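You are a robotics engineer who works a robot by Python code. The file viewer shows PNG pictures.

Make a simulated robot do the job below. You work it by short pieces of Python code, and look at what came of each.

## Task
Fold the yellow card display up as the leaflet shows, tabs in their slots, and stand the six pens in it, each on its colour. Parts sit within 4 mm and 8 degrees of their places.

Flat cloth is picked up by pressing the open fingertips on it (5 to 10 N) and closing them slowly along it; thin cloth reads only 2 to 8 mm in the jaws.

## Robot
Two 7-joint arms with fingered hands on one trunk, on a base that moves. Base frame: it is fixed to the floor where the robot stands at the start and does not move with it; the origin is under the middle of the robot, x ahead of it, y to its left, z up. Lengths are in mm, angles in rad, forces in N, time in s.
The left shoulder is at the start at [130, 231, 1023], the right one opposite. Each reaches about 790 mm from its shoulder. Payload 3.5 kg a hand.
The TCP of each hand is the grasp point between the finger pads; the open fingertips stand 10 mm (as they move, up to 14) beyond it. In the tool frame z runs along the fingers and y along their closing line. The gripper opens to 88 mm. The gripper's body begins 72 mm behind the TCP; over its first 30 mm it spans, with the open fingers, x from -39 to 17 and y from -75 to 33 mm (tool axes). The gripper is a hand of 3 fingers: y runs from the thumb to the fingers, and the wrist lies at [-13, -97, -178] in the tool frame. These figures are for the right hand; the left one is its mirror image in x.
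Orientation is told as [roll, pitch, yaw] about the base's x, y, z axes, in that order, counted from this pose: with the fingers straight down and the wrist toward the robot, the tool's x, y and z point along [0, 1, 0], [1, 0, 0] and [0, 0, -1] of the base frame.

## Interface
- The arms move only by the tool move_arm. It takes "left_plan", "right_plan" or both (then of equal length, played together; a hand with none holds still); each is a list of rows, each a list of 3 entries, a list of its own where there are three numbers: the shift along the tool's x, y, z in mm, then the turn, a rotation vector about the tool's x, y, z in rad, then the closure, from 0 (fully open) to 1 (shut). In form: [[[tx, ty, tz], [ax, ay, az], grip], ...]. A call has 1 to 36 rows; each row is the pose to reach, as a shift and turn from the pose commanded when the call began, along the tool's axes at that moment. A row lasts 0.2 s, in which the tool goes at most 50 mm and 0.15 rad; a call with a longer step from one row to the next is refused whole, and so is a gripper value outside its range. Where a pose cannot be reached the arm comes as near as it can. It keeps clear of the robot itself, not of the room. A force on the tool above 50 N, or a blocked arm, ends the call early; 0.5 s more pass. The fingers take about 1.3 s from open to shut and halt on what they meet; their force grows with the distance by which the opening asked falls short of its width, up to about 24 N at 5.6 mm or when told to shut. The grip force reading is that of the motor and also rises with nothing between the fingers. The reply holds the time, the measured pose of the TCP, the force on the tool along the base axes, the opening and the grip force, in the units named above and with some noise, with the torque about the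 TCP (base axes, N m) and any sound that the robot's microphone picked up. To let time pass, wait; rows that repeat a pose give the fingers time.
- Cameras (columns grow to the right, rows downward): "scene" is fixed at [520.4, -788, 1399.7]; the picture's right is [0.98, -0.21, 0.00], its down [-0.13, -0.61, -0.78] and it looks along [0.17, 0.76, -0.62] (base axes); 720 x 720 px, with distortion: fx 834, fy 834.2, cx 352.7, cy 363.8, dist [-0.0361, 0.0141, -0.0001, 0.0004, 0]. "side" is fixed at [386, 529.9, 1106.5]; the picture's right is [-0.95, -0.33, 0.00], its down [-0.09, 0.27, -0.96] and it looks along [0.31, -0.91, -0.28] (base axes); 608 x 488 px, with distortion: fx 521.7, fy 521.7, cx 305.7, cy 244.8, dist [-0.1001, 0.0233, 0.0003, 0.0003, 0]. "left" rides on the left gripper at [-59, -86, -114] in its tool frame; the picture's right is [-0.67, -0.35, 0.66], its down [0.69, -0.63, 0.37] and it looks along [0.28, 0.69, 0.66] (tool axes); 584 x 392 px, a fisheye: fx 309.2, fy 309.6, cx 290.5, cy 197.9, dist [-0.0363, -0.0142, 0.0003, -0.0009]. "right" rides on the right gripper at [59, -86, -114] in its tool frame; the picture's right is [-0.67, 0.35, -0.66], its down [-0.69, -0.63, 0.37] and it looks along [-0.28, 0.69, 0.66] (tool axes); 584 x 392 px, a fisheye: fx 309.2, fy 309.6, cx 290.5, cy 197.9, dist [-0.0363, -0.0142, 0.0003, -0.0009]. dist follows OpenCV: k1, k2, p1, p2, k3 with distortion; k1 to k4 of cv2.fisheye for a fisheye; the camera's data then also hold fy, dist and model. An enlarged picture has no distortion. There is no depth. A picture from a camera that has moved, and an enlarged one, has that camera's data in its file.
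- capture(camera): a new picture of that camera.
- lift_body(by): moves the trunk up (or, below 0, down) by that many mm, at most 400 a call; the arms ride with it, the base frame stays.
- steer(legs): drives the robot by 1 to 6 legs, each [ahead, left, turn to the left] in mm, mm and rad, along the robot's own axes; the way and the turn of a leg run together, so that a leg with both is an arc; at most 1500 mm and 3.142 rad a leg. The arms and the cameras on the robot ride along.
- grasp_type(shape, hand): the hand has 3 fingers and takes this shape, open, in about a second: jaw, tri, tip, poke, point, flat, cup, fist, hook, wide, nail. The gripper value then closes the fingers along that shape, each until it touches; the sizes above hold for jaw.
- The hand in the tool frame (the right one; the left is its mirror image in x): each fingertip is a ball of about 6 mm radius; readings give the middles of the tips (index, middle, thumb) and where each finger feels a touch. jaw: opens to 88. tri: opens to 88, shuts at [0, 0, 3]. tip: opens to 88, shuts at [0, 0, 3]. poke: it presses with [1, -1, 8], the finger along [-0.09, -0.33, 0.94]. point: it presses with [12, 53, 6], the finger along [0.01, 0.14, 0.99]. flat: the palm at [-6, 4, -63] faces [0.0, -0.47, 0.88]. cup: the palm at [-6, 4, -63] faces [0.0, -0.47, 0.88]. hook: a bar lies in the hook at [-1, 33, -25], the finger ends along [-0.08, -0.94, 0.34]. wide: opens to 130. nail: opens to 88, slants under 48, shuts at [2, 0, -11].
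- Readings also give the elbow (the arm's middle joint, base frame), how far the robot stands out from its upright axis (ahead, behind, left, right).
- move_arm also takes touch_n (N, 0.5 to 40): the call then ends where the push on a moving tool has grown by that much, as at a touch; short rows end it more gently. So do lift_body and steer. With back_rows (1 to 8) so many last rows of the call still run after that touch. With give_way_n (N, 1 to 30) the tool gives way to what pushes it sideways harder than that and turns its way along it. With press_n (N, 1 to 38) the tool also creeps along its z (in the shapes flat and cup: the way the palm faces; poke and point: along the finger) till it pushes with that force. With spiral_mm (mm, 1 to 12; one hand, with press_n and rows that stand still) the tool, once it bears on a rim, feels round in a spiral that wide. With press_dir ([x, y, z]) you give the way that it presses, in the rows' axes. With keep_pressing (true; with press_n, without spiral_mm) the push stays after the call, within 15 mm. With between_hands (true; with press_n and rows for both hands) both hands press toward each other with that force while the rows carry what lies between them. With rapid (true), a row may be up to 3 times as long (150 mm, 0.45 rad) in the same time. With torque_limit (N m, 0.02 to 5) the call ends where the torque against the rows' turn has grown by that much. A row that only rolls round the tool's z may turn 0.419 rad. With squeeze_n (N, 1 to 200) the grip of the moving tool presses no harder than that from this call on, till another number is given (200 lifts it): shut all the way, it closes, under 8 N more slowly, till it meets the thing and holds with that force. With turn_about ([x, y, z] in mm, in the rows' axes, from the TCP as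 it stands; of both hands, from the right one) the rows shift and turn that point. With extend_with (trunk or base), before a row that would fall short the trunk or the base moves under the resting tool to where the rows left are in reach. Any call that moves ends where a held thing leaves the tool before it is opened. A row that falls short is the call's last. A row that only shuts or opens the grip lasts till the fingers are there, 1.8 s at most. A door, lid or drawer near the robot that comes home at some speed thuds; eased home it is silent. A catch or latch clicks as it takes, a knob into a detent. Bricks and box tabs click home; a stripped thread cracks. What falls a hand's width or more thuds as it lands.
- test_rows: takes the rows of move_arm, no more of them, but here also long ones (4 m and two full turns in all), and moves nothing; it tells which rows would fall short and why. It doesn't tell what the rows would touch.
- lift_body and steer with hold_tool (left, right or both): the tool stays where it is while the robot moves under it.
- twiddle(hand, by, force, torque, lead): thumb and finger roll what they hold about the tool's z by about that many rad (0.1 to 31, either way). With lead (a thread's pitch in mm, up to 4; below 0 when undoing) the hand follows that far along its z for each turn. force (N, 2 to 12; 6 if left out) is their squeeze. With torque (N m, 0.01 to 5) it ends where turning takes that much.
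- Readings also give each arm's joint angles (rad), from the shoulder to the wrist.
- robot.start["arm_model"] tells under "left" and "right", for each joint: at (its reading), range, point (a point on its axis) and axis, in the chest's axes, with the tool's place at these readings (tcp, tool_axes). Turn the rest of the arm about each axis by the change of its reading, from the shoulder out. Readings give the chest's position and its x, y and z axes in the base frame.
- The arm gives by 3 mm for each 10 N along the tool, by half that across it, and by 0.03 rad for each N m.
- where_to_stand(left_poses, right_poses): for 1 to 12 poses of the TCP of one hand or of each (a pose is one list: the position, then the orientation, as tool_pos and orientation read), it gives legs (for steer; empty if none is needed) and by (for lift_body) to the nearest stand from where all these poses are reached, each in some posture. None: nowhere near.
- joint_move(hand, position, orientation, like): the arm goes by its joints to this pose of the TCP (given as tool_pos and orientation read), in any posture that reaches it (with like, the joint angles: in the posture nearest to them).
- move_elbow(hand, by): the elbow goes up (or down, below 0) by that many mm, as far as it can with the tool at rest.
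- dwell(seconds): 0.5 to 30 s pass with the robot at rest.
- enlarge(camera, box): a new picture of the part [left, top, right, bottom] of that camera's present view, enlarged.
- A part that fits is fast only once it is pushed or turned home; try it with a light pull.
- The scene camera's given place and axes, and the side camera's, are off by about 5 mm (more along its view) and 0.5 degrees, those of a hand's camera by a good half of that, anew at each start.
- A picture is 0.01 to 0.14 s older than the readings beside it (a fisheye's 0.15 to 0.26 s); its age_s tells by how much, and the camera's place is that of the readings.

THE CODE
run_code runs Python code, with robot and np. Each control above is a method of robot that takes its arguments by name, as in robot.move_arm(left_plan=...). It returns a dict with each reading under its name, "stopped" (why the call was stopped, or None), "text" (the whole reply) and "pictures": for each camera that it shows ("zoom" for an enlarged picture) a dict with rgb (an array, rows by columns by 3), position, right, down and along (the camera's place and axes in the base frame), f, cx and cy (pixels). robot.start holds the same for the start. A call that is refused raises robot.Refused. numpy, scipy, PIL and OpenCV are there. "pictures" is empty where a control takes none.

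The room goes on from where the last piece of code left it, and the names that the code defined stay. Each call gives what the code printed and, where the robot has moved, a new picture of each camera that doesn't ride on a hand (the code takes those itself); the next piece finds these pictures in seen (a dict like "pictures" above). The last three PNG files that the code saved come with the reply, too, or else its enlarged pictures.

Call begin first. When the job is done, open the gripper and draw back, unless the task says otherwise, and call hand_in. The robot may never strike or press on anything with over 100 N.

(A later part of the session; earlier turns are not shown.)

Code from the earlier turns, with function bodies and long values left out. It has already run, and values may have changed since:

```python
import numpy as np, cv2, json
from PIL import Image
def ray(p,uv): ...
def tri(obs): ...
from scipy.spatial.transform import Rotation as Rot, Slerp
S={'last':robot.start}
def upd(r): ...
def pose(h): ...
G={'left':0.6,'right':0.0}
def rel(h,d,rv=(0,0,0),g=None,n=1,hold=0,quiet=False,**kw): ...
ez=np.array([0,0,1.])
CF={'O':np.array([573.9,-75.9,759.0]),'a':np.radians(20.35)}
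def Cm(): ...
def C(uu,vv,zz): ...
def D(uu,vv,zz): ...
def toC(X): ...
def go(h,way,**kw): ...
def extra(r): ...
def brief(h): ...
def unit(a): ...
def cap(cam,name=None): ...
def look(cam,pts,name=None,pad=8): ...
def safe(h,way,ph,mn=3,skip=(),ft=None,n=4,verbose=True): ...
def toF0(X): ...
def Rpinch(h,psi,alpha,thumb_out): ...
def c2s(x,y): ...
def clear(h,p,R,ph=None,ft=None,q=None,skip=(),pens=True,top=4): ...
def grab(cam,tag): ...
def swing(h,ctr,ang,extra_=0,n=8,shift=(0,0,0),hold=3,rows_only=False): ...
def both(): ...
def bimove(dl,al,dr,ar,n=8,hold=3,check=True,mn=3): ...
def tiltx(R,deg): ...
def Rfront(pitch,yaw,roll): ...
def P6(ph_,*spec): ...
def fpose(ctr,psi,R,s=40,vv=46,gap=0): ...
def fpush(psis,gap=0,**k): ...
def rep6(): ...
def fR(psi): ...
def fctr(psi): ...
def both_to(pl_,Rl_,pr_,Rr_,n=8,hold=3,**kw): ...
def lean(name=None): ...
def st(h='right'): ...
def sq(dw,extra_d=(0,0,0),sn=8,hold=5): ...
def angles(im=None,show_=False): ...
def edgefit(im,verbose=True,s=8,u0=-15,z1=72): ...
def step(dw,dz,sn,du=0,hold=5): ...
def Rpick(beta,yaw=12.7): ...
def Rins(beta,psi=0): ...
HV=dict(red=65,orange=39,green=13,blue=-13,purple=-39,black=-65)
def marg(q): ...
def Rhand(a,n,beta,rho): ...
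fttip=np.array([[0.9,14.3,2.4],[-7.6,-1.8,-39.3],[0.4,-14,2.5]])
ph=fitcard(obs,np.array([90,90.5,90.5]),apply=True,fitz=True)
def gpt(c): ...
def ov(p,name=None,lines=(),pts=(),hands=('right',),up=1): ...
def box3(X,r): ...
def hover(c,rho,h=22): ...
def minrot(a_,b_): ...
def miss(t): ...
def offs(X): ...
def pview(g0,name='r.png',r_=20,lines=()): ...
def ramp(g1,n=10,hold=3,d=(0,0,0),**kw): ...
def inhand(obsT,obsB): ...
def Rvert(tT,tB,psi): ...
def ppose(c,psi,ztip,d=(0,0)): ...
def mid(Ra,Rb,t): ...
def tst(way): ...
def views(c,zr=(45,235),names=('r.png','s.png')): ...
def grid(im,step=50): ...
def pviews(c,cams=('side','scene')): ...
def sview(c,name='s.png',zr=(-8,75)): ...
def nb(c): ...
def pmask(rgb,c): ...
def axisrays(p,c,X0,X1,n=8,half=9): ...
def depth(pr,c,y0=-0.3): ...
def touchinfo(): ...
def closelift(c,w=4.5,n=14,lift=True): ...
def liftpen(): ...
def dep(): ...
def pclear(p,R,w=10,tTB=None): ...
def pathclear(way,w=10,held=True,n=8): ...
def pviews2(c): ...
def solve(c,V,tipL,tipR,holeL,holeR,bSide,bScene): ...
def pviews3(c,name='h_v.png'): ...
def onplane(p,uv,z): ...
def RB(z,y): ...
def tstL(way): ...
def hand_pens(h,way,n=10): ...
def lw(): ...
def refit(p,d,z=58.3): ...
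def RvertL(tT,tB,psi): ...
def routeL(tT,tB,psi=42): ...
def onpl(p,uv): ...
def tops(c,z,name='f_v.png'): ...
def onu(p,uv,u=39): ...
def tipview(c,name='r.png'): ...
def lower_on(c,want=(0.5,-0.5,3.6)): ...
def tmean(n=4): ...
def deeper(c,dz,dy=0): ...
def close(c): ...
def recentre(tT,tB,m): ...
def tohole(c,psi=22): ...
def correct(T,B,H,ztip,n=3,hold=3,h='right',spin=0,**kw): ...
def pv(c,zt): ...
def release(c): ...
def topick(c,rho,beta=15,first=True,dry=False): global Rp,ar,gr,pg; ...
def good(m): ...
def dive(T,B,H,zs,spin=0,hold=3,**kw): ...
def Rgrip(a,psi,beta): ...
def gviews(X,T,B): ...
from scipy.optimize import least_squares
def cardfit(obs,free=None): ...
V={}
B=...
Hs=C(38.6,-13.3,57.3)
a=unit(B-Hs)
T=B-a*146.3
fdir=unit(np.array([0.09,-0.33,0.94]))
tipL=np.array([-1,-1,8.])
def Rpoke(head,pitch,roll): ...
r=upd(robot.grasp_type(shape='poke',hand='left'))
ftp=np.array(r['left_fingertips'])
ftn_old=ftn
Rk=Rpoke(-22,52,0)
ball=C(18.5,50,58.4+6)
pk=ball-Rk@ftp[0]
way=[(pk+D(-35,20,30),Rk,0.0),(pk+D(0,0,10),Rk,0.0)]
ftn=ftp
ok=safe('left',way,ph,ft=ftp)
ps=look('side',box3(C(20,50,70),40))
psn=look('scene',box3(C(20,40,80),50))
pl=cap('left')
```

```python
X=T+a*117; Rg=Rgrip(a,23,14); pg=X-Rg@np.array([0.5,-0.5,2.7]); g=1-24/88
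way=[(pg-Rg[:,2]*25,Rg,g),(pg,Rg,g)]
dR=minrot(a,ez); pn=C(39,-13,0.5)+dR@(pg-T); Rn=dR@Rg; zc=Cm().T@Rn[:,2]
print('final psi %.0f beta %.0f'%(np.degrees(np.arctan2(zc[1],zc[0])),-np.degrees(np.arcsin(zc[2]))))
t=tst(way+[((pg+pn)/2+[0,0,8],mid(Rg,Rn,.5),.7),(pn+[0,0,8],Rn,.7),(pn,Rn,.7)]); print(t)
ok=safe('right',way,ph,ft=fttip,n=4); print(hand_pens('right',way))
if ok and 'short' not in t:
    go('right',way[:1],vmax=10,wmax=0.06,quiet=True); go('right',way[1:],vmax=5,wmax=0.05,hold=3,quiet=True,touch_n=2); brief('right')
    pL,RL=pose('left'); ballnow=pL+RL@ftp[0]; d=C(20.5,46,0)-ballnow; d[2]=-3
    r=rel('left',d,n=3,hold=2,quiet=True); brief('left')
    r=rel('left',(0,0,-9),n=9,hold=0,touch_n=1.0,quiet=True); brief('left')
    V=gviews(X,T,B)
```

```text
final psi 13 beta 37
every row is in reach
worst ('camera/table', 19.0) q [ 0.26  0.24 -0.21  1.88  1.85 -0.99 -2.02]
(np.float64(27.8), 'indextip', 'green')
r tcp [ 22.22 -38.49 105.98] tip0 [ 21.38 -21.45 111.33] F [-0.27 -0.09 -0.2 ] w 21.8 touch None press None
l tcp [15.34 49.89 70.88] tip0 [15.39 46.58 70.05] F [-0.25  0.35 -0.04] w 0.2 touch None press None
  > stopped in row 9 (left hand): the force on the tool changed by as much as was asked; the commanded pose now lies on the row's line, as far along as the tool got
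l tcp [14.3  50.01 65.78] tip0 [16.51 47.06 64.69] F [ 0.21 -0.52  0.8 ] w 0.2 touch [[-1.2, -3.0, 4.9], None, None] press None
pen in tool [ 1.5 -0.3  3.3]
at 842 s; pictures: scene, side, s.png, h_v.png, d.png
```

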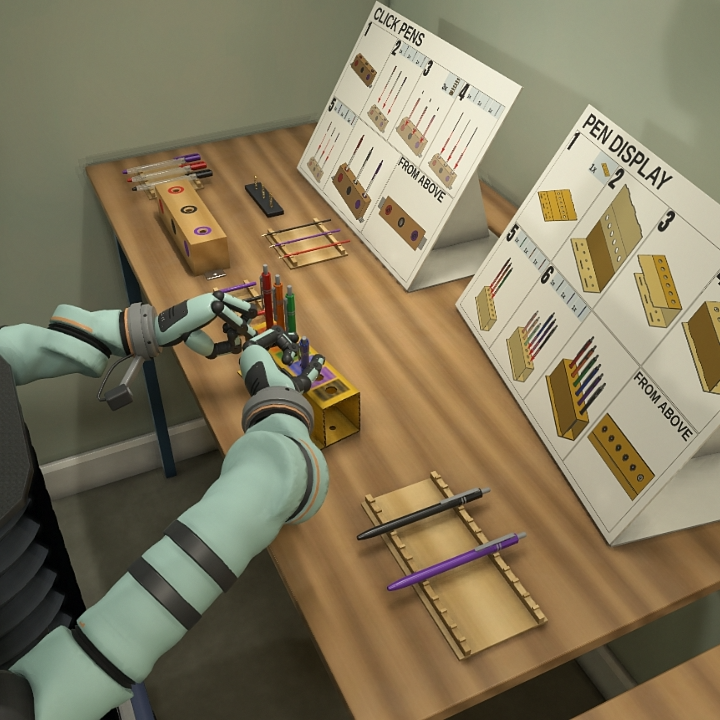

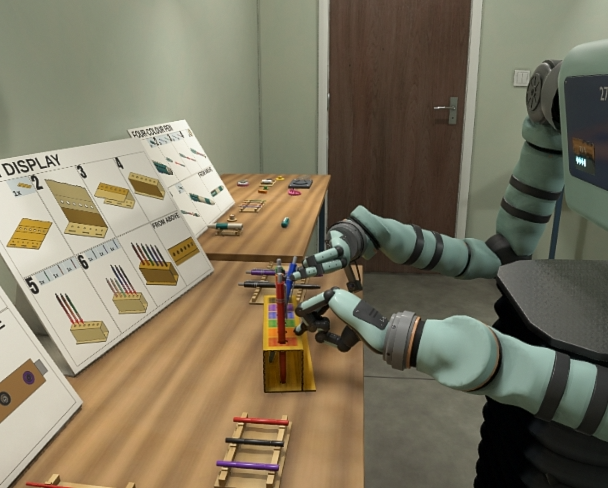

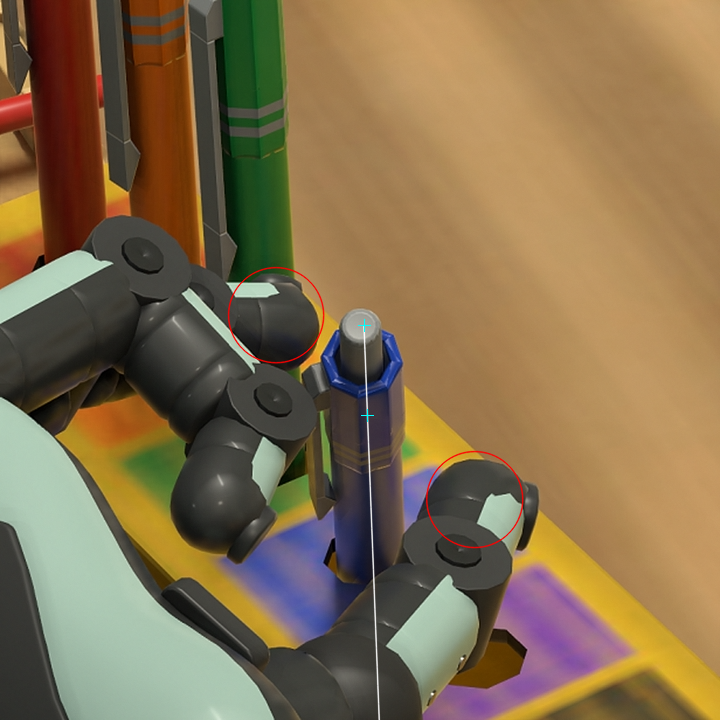

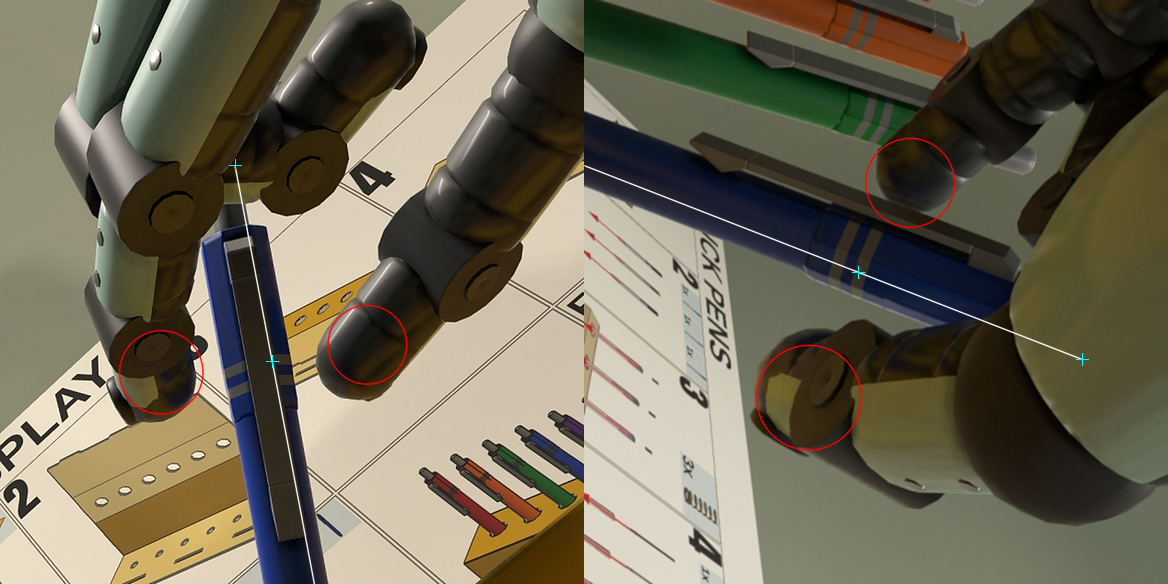

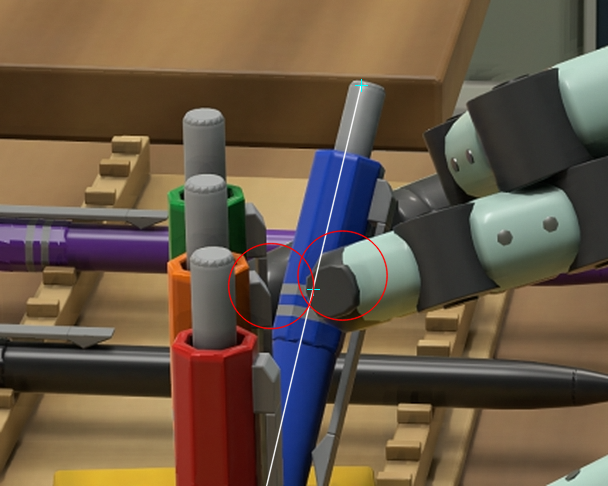

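```python
r=rel('left',(0,0,3),n=1,hold=1,quiet=True); brief('left')
r=rel('left',D(4,0,0),n=2,hold=3,quiet=True); brief('left'); print(r['text'][:700])
```

```text
l tcp [16.98 49.41 67.38] tip0 [17.21 46.62 65.49] F [ 0.2 -0.3  1. ] w 0.2 touch None press None
l tcp [19.32 47.77 66.88] tip0 [20.73 44.87 65.57] F [-0.02 -0.09  0.12] w 0.2 touch None press None
time: 843.8
left_tool_pos: [580.0, -19.6, 825.1]
left_orientation: [-0.091, -0.997, 0.015]
left_contact_force: [0.0, 0.1, -0.2]
left_mean force: [0.02, -0.09, 0.12]
left_wrist_torque: [-0.01, -0.01, -0.01]
left_grip_width: 0.2
left_grasp_force: 0.1
left_shape: poke
left_fingertips: [[-1.9, 0.2, 2.9], [7.1, -2.8, -40.0], [-4.5, -2.0, -33.9]]
left_joint angles: [-0.113, -0.023, -0.421, 2.018, -0.637, -0.152, 0.623]
left_elbow: [93.9, 49.6, 814.8]
right_tool_pos: [616.3, -97.9, 864.2]
right_orientation: [-1.312, -0.386, 2.275]
right_contact_force: [-0.2, -0.5, -0.2]
right_mean force: [0.62, -0.05, 0.1]
right_wrist_torque: [0.01, -0.02, -0.03]
right_grip_width: 21.8
right_grasp_force: 0.1
right_
at 844 s; pictures: scene, side
```

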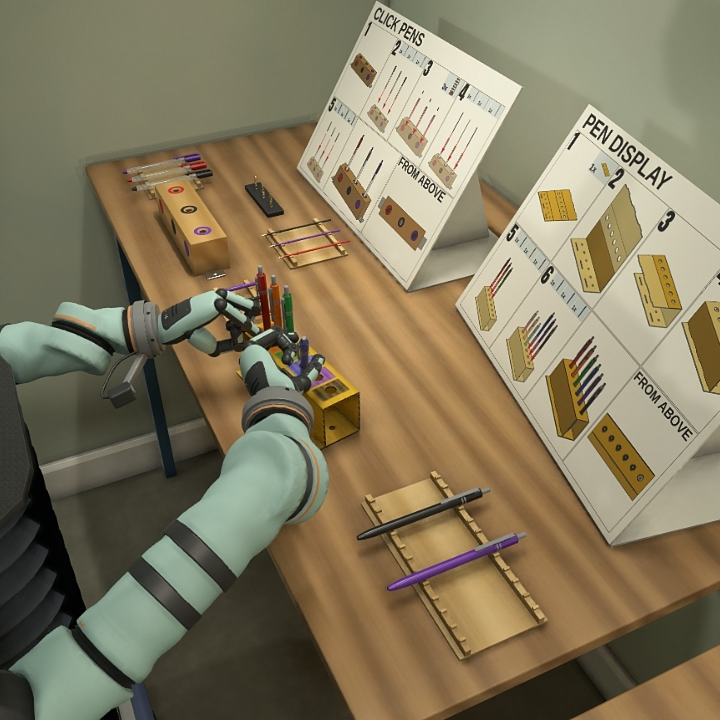

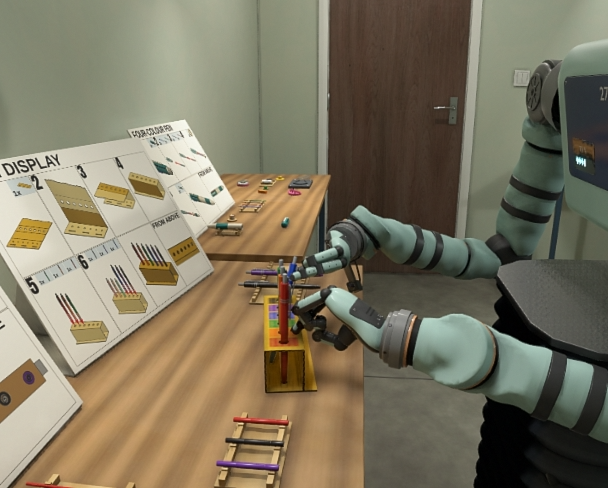

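```python
pL,RL=pose('left')
r=upd(robot.move_arm(left_plan=[[[0,0,0],[0,0,0],0.0]]*7,press_n=3,press_dir=(RL.T@-ez).tolist(),keep_pressing=True)); extra(r); brief('left')
r=upd(robot.dwell(seconds=1)); brief('left'); print(r['left_joint angles'])
V=gviews(X,T,B)
ps=look('side',box3(C(32,85,35),38)); ov(ps,'s2.png',hands=('left',),lines=[(C(62,85,1.2),C(62,85,57.2)),(C(62,85,57.2),C(16,85,57.2)),(C(16,85,57.2),C(16.5,85,1.2)),(C(0,85,1.2),C(62,85,1.2))])
a_=np.array(Image.open('s2.png')); b_=np.array(Image.open('d.png')); Image.fromarray(np.hstack([a_,b_])).save('d.png')
```

```text
l tcp [18.88 49.8  65.88] tip0 [20.29 46.9  64.58] F [-0.22 -0.08  1.85] w 0.2 touch [[-2.3, -3.1, 4.4], None, None] press 3
l tcp [19.3  49.52 66.28] tip0 [20.69 46.64 65.11] F [ 0.33 -0.1   3.95] w 0.2 touch [[-1.8, -2.8, 3.8], None, None] press 3
[-0.115, -0.026, -0.415, 2.011, -0.642, -0.14, 0.62]
pen in tool [ 1.5 -0.5  3.4]
at 847 s; pictures: scene, side, h_v.png, s2.png, d.png
```

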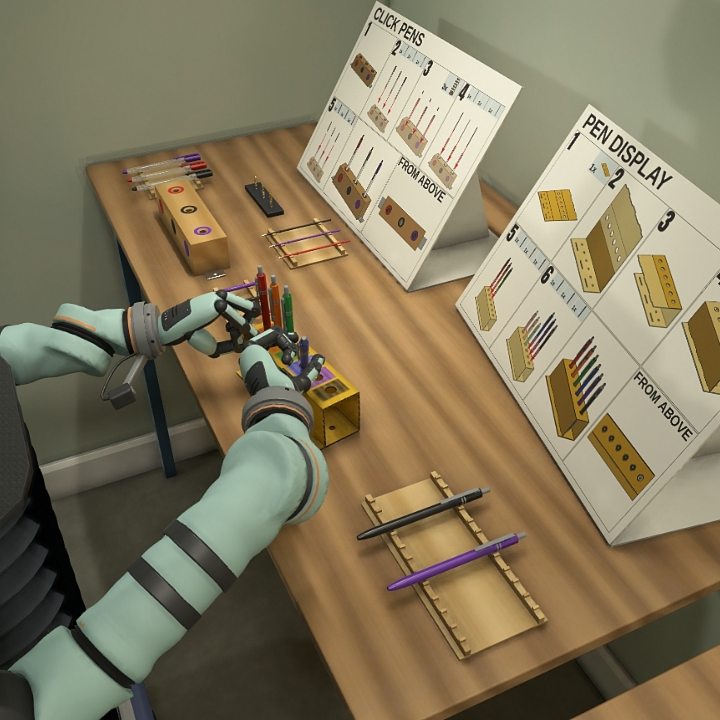

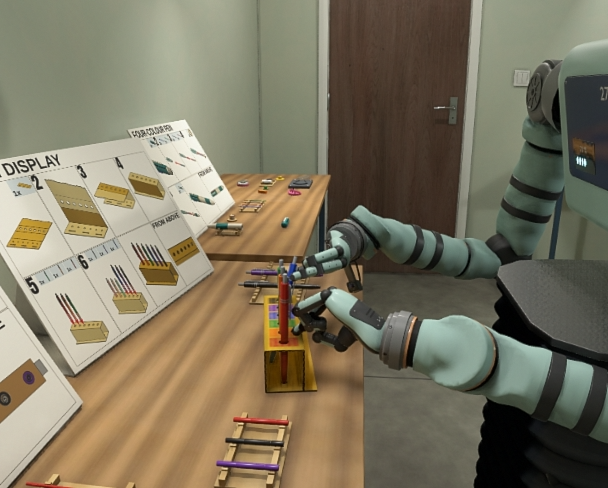

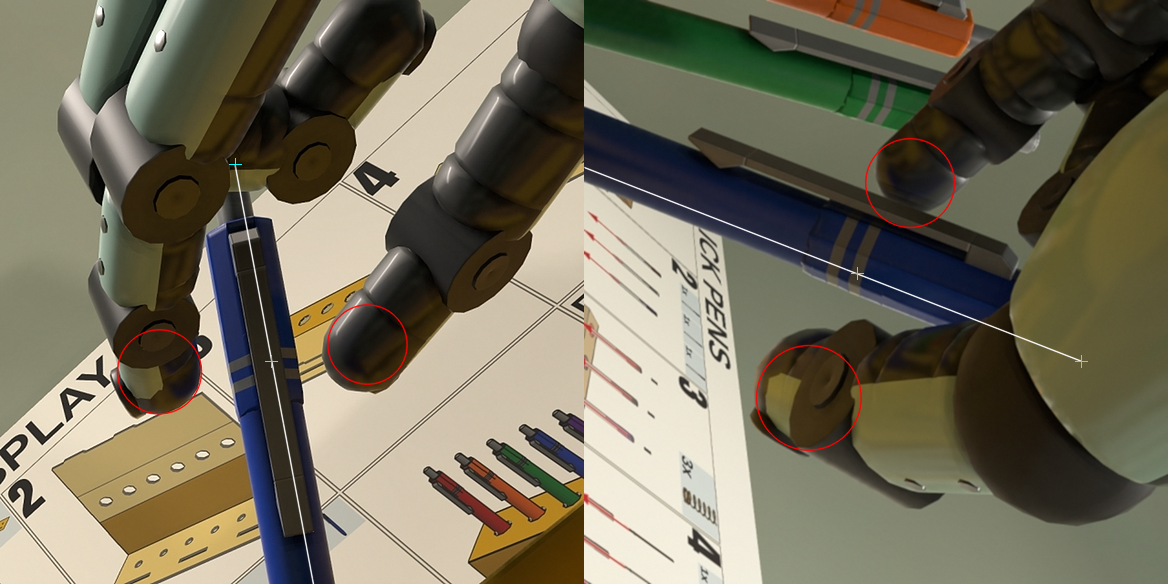

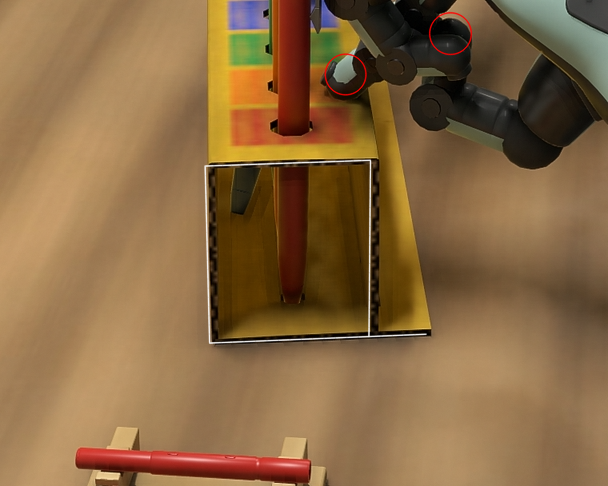

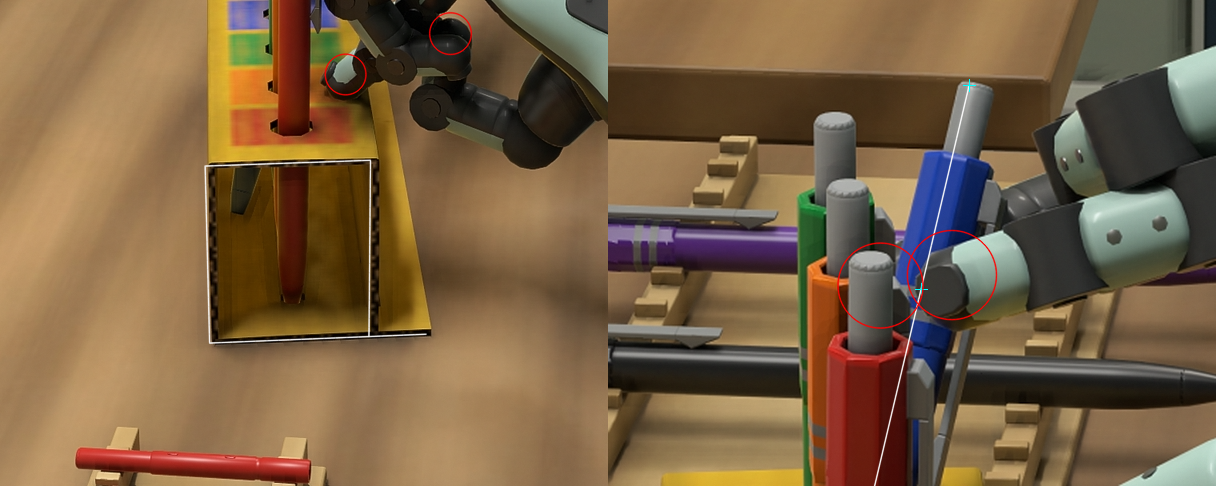

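```python
p,R=pose('right'); r=rel('right',-R[:,2]*1.2+R[:,1]*0.6,n=2,hold=4,quiet=True); brief('right'); brief('left')
V=gviews(X,T,B)
```

```text
r tcp [ 21.49 -37.64 105.18] tip0 [ 20.69 -20.6  110.53] F [ 0.17  0.25 -0.1 ] w 21.8 touch None press 3
l tcp [19.03 49.63 66.38] tip0 [20.41 46.76 65.21] F [ 0.22 -0.18  2.87] w 0.2 touch [[-1.7, -2.7, 5.0], None, None] press 3
pen in tool [ 0.3 -1.   3.5]
at 848 s; pictures: scene, side, s.png, h_v.png, d.png
```

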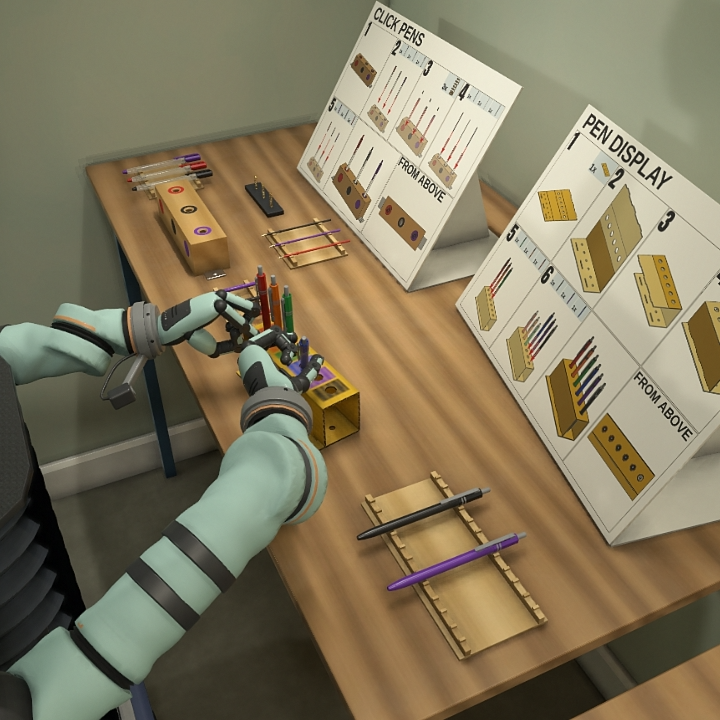

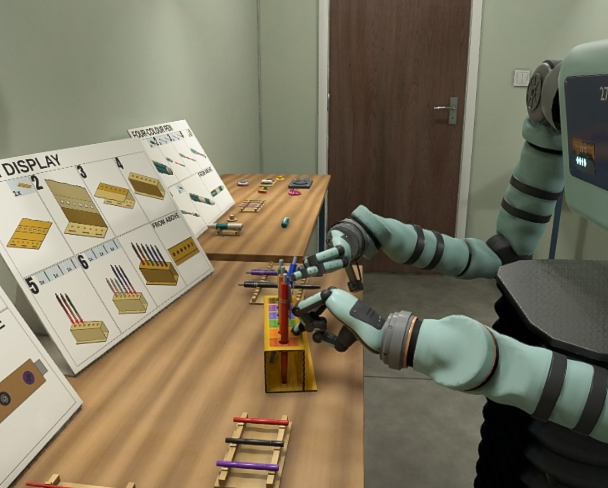

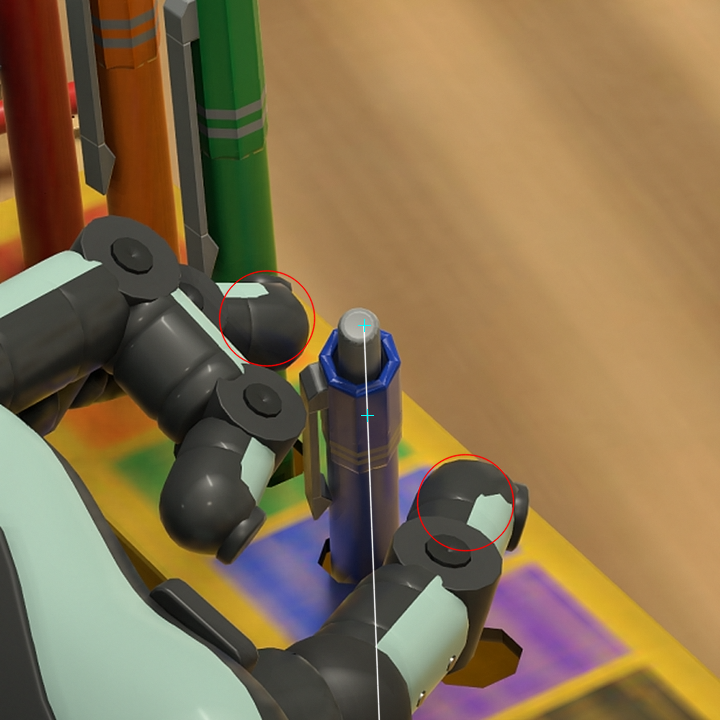

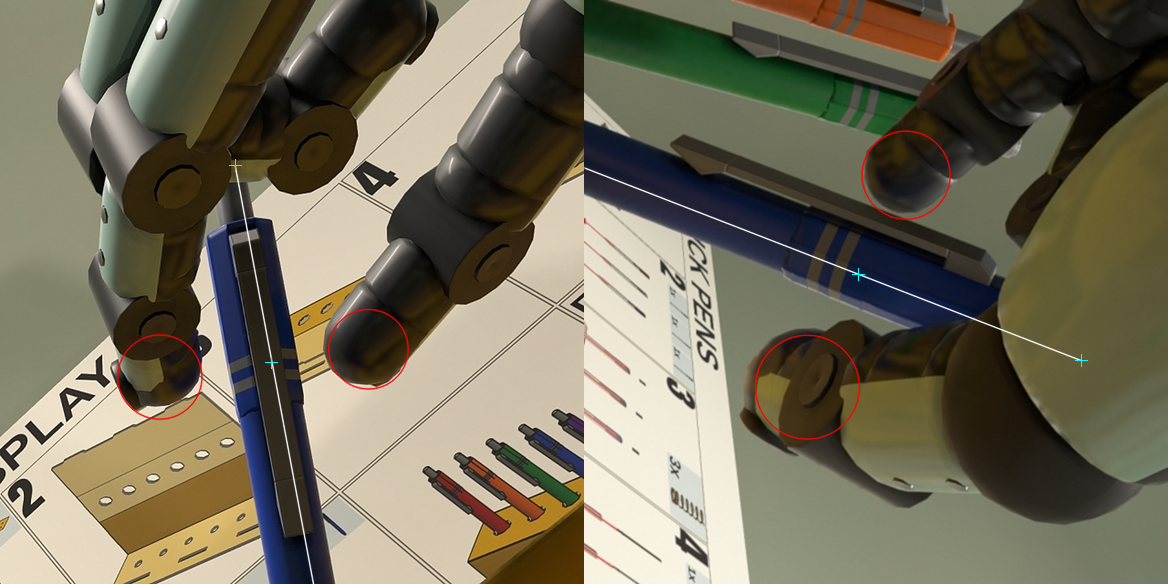

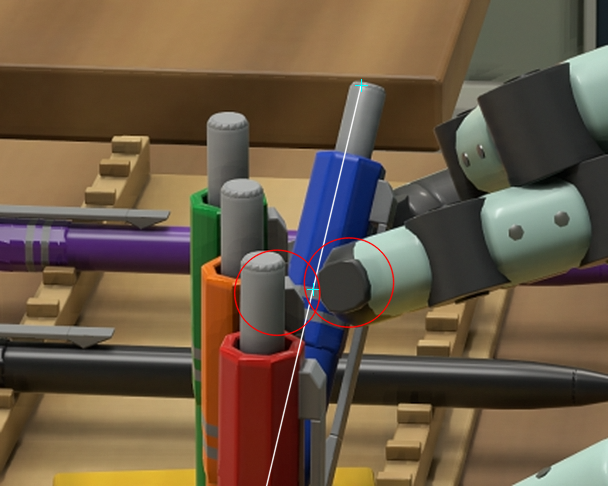

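```python
B,rB=tri([(V['side'],(367,86)),(V['scene'],(359,325))]); print(toC(B),rB)
Hs=C(38.6-0.7,-13.3,57.3); a=unit(B-Hs); T=B-a*146.3
r=ramp(1-4.5/88,n=16,hold=3,squeeze_n=3); m=tmean(3); brief('left')
good=m is not None and 2.0<m[:,2].mean()<3.2 and m[0,1]-m[1,1]>9
if good:
    up=unit(ez-a*a[2])
    r=rel('right',a*8+up*1.0,n=6,hold=3,touch_n=3,quiet=True); brief('right'); brief('left')
V=gviews(X+a*8,T+a*8,B+a*8)
```

```text
[ 16.81 -49.76 128.75] [0.2, 0.2]
t 852.8 gf 2.6 r tcp [ 21.45 -37.73 105.08] tip0 [ 21.73 -28.23 106.61] F [-0.09 -0.14  0.02] w 11.9 touch [[0.1, 5.2, 2.6], None, [-1.5, -3.7, 2.5]] press 3
    [1.1, 8.9, 3.5] [-0.8, -9.8, 1.9]
touch mean [[1.1, 5.0, 3.0], [-1.2, -4.1, 3.2]] z 3.07 sep 9.1 balls [1.2, 9.8, 2.4] [-0.8, -9.8, 1.9] w 12.0 gf 3.7
l tcp [20.05 48.98 69.78] tip0 [13.01 47.61 64.61] F [ 1.5  -0.54  3.92] w 0.2 touch [[-3.6, -12.6, 1.4], None, None] press 3
r tcp [ 19.24 -39.62 114.08] tip0 [ 19.18 -30.96 115.49] F [ 0.03  0.36 -0.04] w 9.1 touch [[0.3, 5.5, 2.2], None, [-0.6, -4.2, 3.2]] press 3
l tcp [19.73 48.47 67.98] tip0 [16.18 47.16 65.02] F [0.06 0.26 1.45] w 0.2 touch [[-2.0, -8.6, 3.3], None, None] press 3
pen in tool [ 1.6 -3.2  3.6]
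at 858 s; pictures: scene, side, s.png, h_v.png, d.png
```

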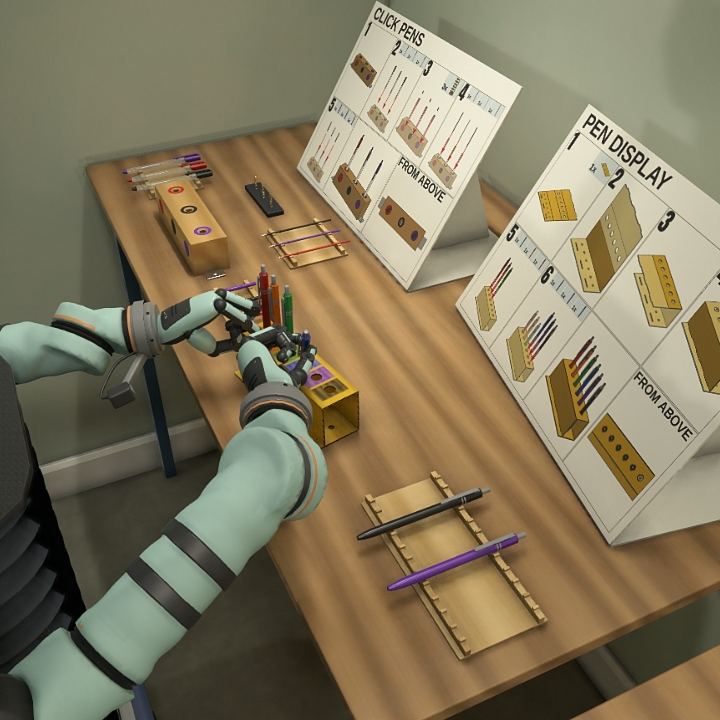

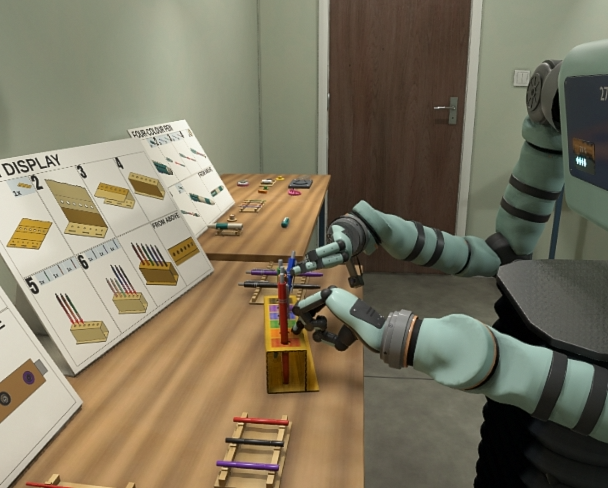

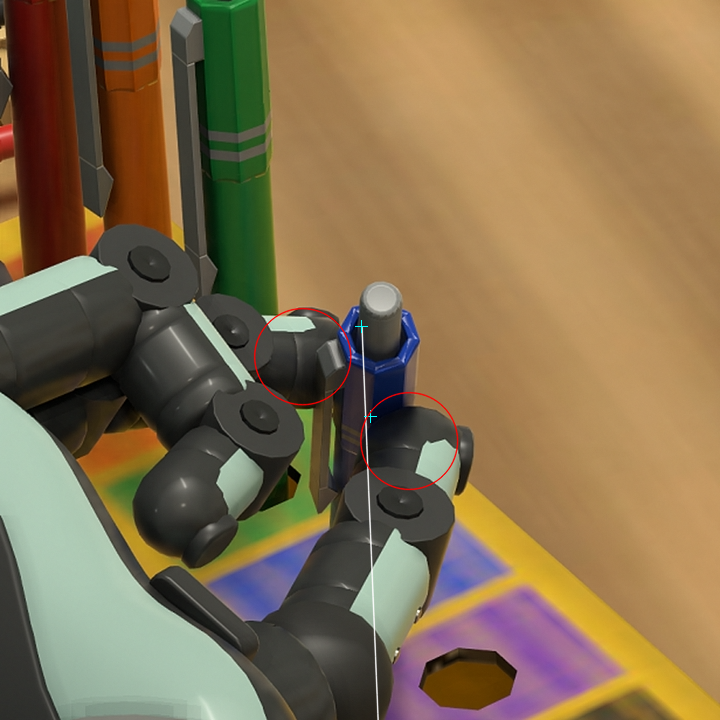

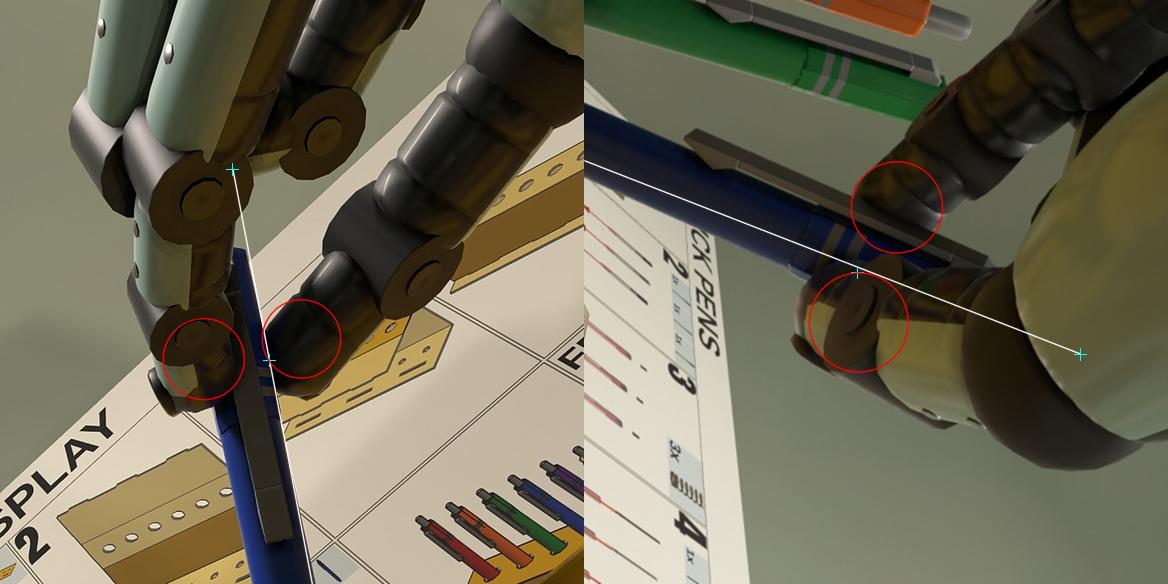

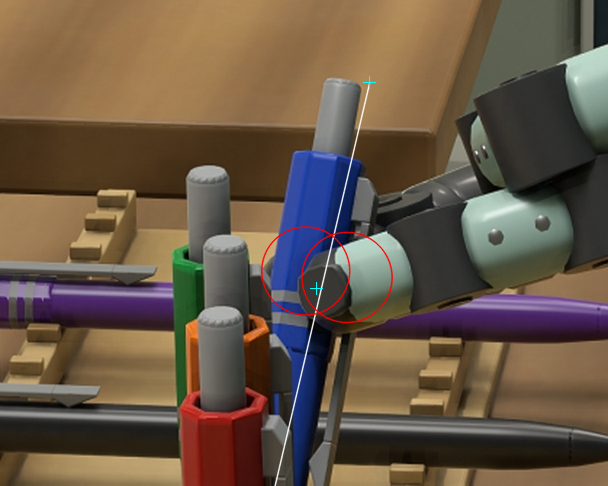

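```python
print(S['last']['left_fingertips'],S['last']['left_joint angles'])
ps=look('side',box3(C(32,85,35),38)); ov(ps,'s.png',hands=('left',),lines=[(C(62,85,1.2),C(62,85,57.2)),(C(62,85,57.2),C(16,85,57.2)),(C(16,85,57.2),C(16.5,85,1.2)),(C(0,85,1.2),C(62,85,1.2))])
psn=look('scene',box3(C(35,-40,45),48)); ov(psn,'d.png',hands=(),pts=[C(39,HV[c],58.3) for c in HV]+[C(39,-65,2.4)],lines=[(C(62,-85,1.2),C(62,-85,57.2)),(C(62,-85,57.2),C(16,-85,57.2)),(C(16,-85,57.2),C(16.5,-85,1.2)),(C(0,-85,1.2),C(62,-85,1.2))])
B,rB=tri([(V['side'],(342,82)),(V['scene'],(381,300))]); print(toC(B),rB)
```

```text
[[-2.6, -4.0, -0.5], [7.1, -2.8, -40.0], [-4.5, -2.0, -33.9]] [-0.112, -0.019, -0.422, 2.025, -0.63, -0.161, 0.621]
[ 18.88 -51.2  136.34] [0.2, 0.2]
at 858 s; pictures: s.png, d.png
```

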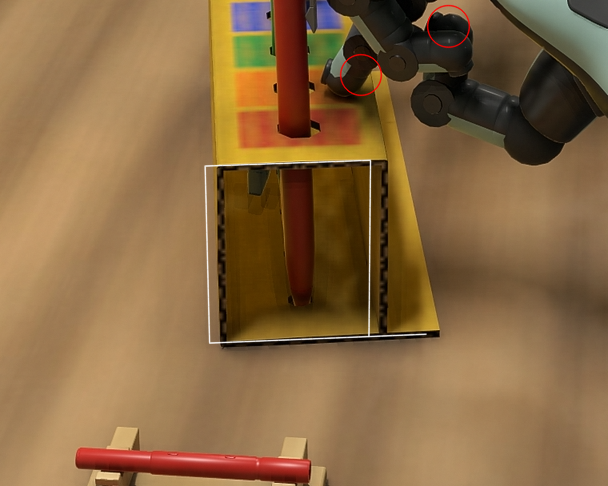

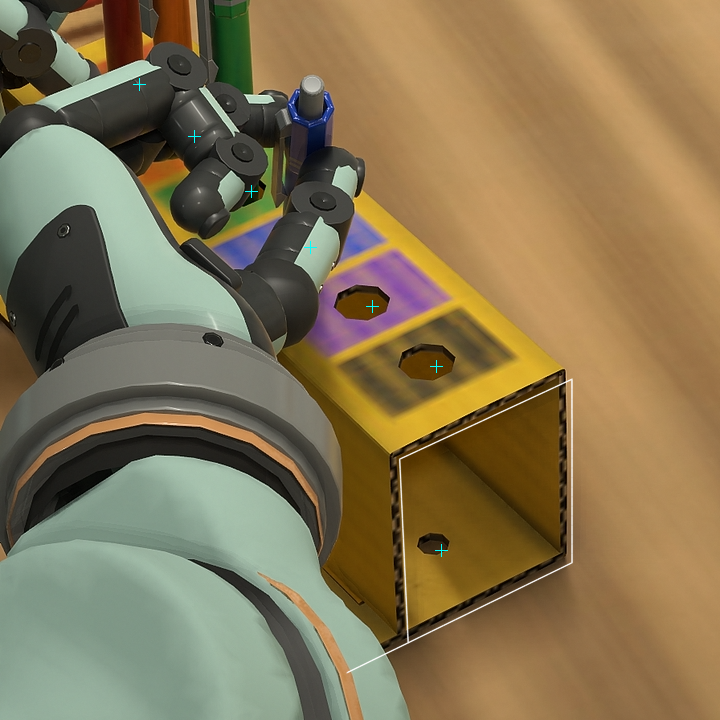

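```python
def refit2(obs):
    def W(x,q):
        c_,s_=np.cos(x[2]),np.sin(x[2]); return C(c_*q[0]-s_*q[1]+x[0],s_*q[0]+c_*q[1]+x[1],q[2])
    def res(x):
        out=[]
        for p_,uv,q in obs:
            o,d=ray(p_,uv); e=W(x,q)-o; out+=list(e-d*(e@d))
        return np.array(out)
    s=least_squares(res,np.zeros(3)); x=s.x; print('shift',x[:2].round(1),'turn %.2f'%np.degrees(x[2]),'res',np.linalg.norm(s.fun.reshape(-1,3),axis=1).round(1))
    CF['O']=C(x[0],x[1],0); CF['a']+=x[2]
refit2([(psn,(362,302.5),(39,-39,58.3)),(psn,(426.5,362),(39,-65,58.3)),(psn,(433,544),(39,-65,2.4)),(ps,(299,301),(38.6,65,2.4)),(ps,(298,128),(38.6,65,58.3))])
p,R=pose('right'); Xp=p+R@np.array([0,0.3,2.6]); H=C(39,-13,57.3)
a=unit(B-H); T=B-a*146.3; print('tip',toC(T),'lean',np.degrees(np.arccos(a[2])),'pinch off axis',np.cross(Xp-B,a).round(1),'tip by side',toC(ray(ps,(255,194))[0]+ray(ps,(255,194))[1]*((T-ps['position'])@ray(ps,(255,194))[1])))
def swing(T,a,f1,z1,N,**kw):
    p,R=pose('right'); H=C(39,HV['blue'],57.3); Hs=T+a*(H[2]-T[2])/a[2]; z0=toC(T)[2]; rvf=Rot.from_matrix(minrot(a,ez)).as_rotvec(); rows=[]
    for i in range(1,N+1):
        f=f1*i/N; zt=z0+(z1-z0)*min(1,i/3); dR=Rot.from_rotvec(rvf*f).as_matrix(); ai=dR@a; Hi=Hs+(H-Hs)*i/N; Ti=Hi-ai*(57.3-zt)/ai[2]; pn=Ti+dR@(p-T)
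        rows.append([(R.T@(pn-p)).tolist(),(R.T@rvf*f).tolist(),float(G['right'])])
    print('to',toC(pn)); r=upd(robot.move_arm(right_plan=rows+[rows[-1]]*3,**kw)); extra(r); brief('right'); brief('left'); return Ti,ai
T1,a1=swing(T,a,0.45,12,7,touch_n=2.5)
B1=T1+a1*146.3; V=gviews(T1+a1*117,T1,B1)
ps=look('side',box3(C(32,85,35),38)); a_=ov(ps,hands=(),lines=[(T1,B1),(C(62,85,1.2),C(62,85,57.2)),(C(62,85,57.2),C(16,85,57.2)),(C(16,85,57.2),C(16.5,85,1.2)),(C(0,85,1.2),C(62,85,1.2))])
b_=np.array(Image.open('d.png')); Image.fromarray(np.hstack([b_,a_])).save('d.png')
```

```text
shift [-1.8  1.5] turn 1.00 res [0.1 0.2 0.2 0.2 0.2]
tip [50.81 11.57  8.81] lean 29.34508289344044 pinch off axis [0.  2.6 1.5] tip by side [49.64 11.65  8.72]
to [ 25.3  -31.11 128.42]
r tcp [ 24.87 -31.47 126.88] tip0 [ 25.04 -22.71 126.46] F [-0.18 -0.17 -0.12] w 9.1 touch [[0.2, 4.7, 4.2], None, [-1.3, -3.9, 2.9]] press 3
l tcp [22.5  46.95 64.28] tip0 [23.57 43.29 63.55] F [-0.57  0.18  2.86] w 0.2 touch [[-0.3, -3.3, 5.3], None, None] press 3
pen in tool [-0.2 -0.9  6.2]
at 861 s; pictures: scene, side, s.png, h_v.png, d.png
```

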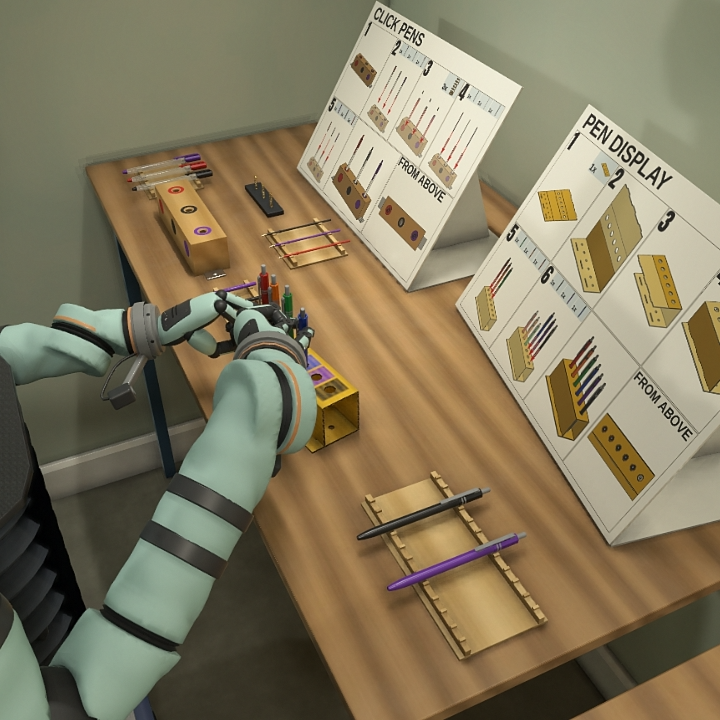

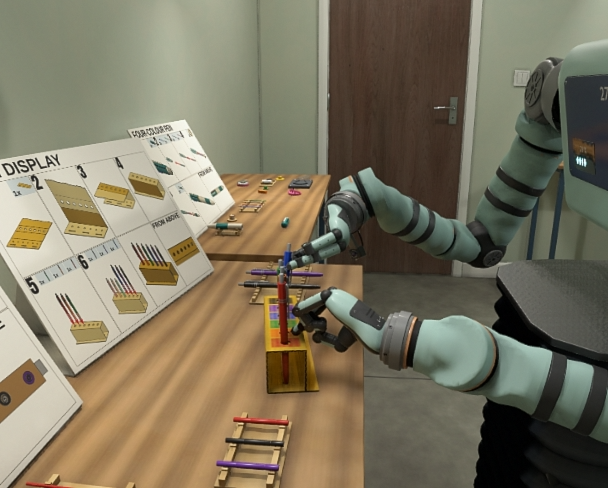

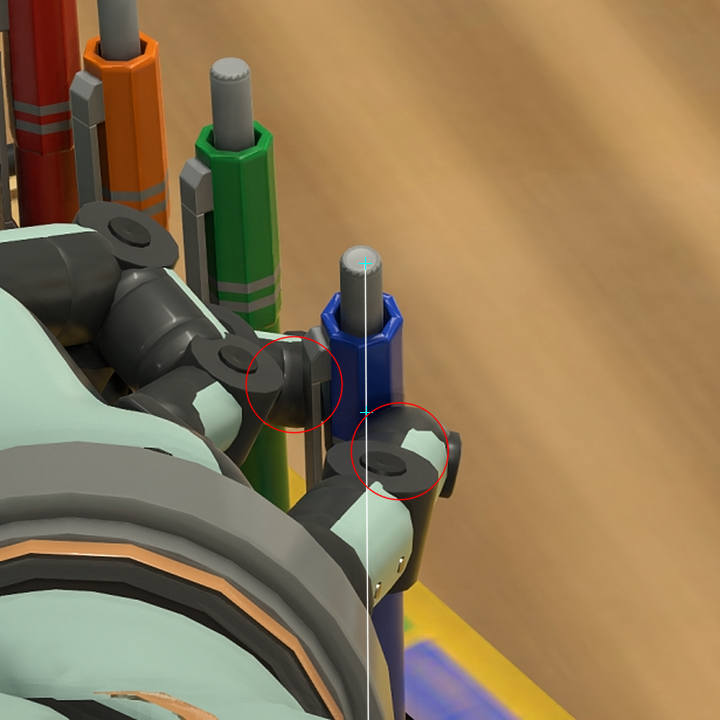

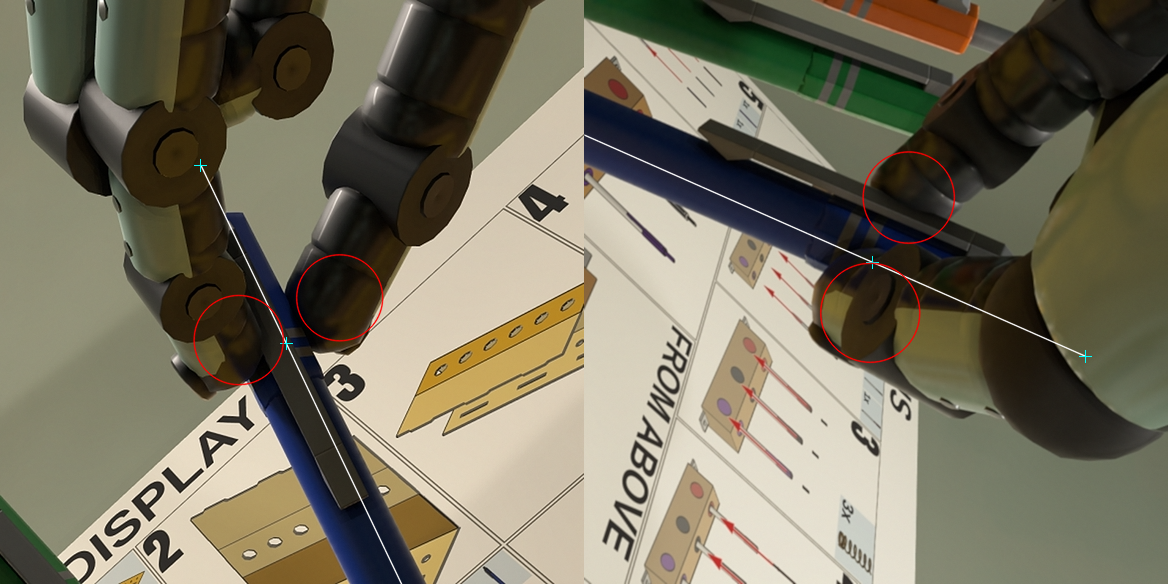

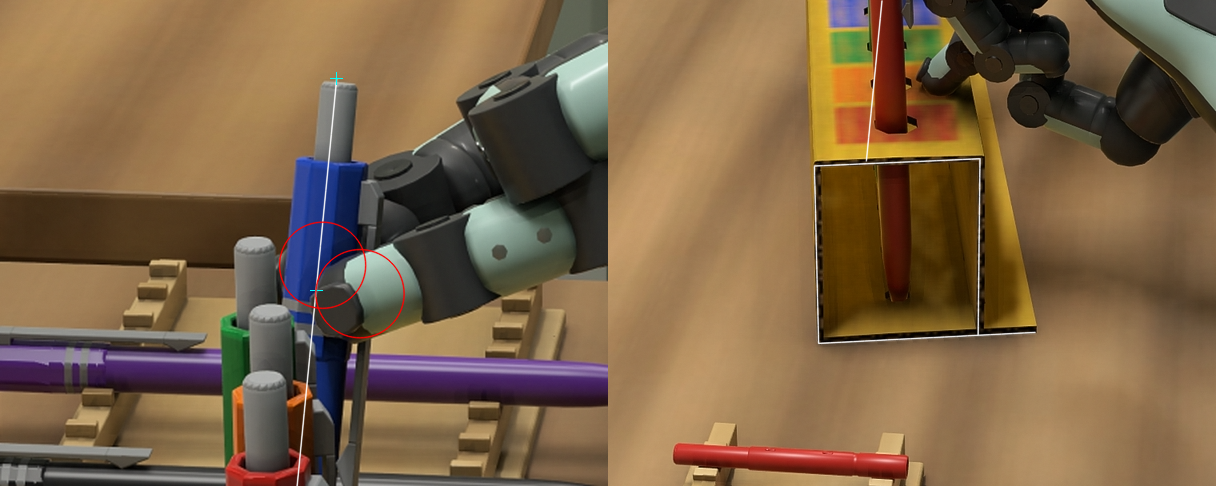

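```python
B,rB=tri([(V['side'],(339,84)),(V['scene'],(361,258))]); print(toC(B),rB)
H=C(39,-13,57.3); a=unit(B-H); T=B-a*146.3; print('tip',toC(T),'lean',np.degrees(np.arccos(a[2])),'model',toC(T1),toC(B1))
T1,a1=swing(T,a,1.0,9,7,touch_n=2.5)
B1=T1+a1*146.3
def upviews(c,zt):
    H=C(39,HV[c],58.3); o={}; L_=[(C(39,HV[c],zt),C(39,HV[c],zt+146.3))]
    o['left']=look('left',np.r_[box3(H,8),box3(H+[0,0,75],8)],pad=2); o['right']=look('right',np.r_[box3(H,9),box3(H+[0,0,55],8)],pad=2)
    Image.fromarray(np.hstack([ov(o['left'],lines=L_,pts=[H],hands=()),ov(o['right'],lines=L_,pts=[H],hands=())])).save('h_v.png')
    o['side']=look('side',box3(C(39,HV[c],zt+128),22),pad=2); ov(o['side'],'s.png',lines=L_,pts=[L_[0][1]],hands=())
    o['rh']=look('right',box3(H,9),pad=1); ov(o['rh'],'r.png',pts=[H],hands=())
    return o
V=upviews('blue',9)
```

```text
[ 27.19 -36.45 152.17] [0.3, 0.3]
tip [44.74 -1.6  11.17] lean 15.471040314729608 model [44.68 -1.19 12.  ] [ 27.06 -37.84 152.53]
to [ 33.59 -14.15 130.01]
r tcp [ 33.33 -14.87 130.18] tip0 [ 33.3   -6.48 127.66] F [ 0.06 -0.05 -0.05] w 9.1 touch [[0.3, 4.9, 3.9], None, [-1.0, -3.8, 3.9]] press 3
l tcp [22.63 47.   63.78] tip0 [24.76 44.08 63.91] F [-0.29  0.09  2.41] w 0.2 touch [[-0.3, -1.7, 4.5], None, None] press 3
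at 863 s; pictures: scene, side, h_v.png, s.png, r.png
```

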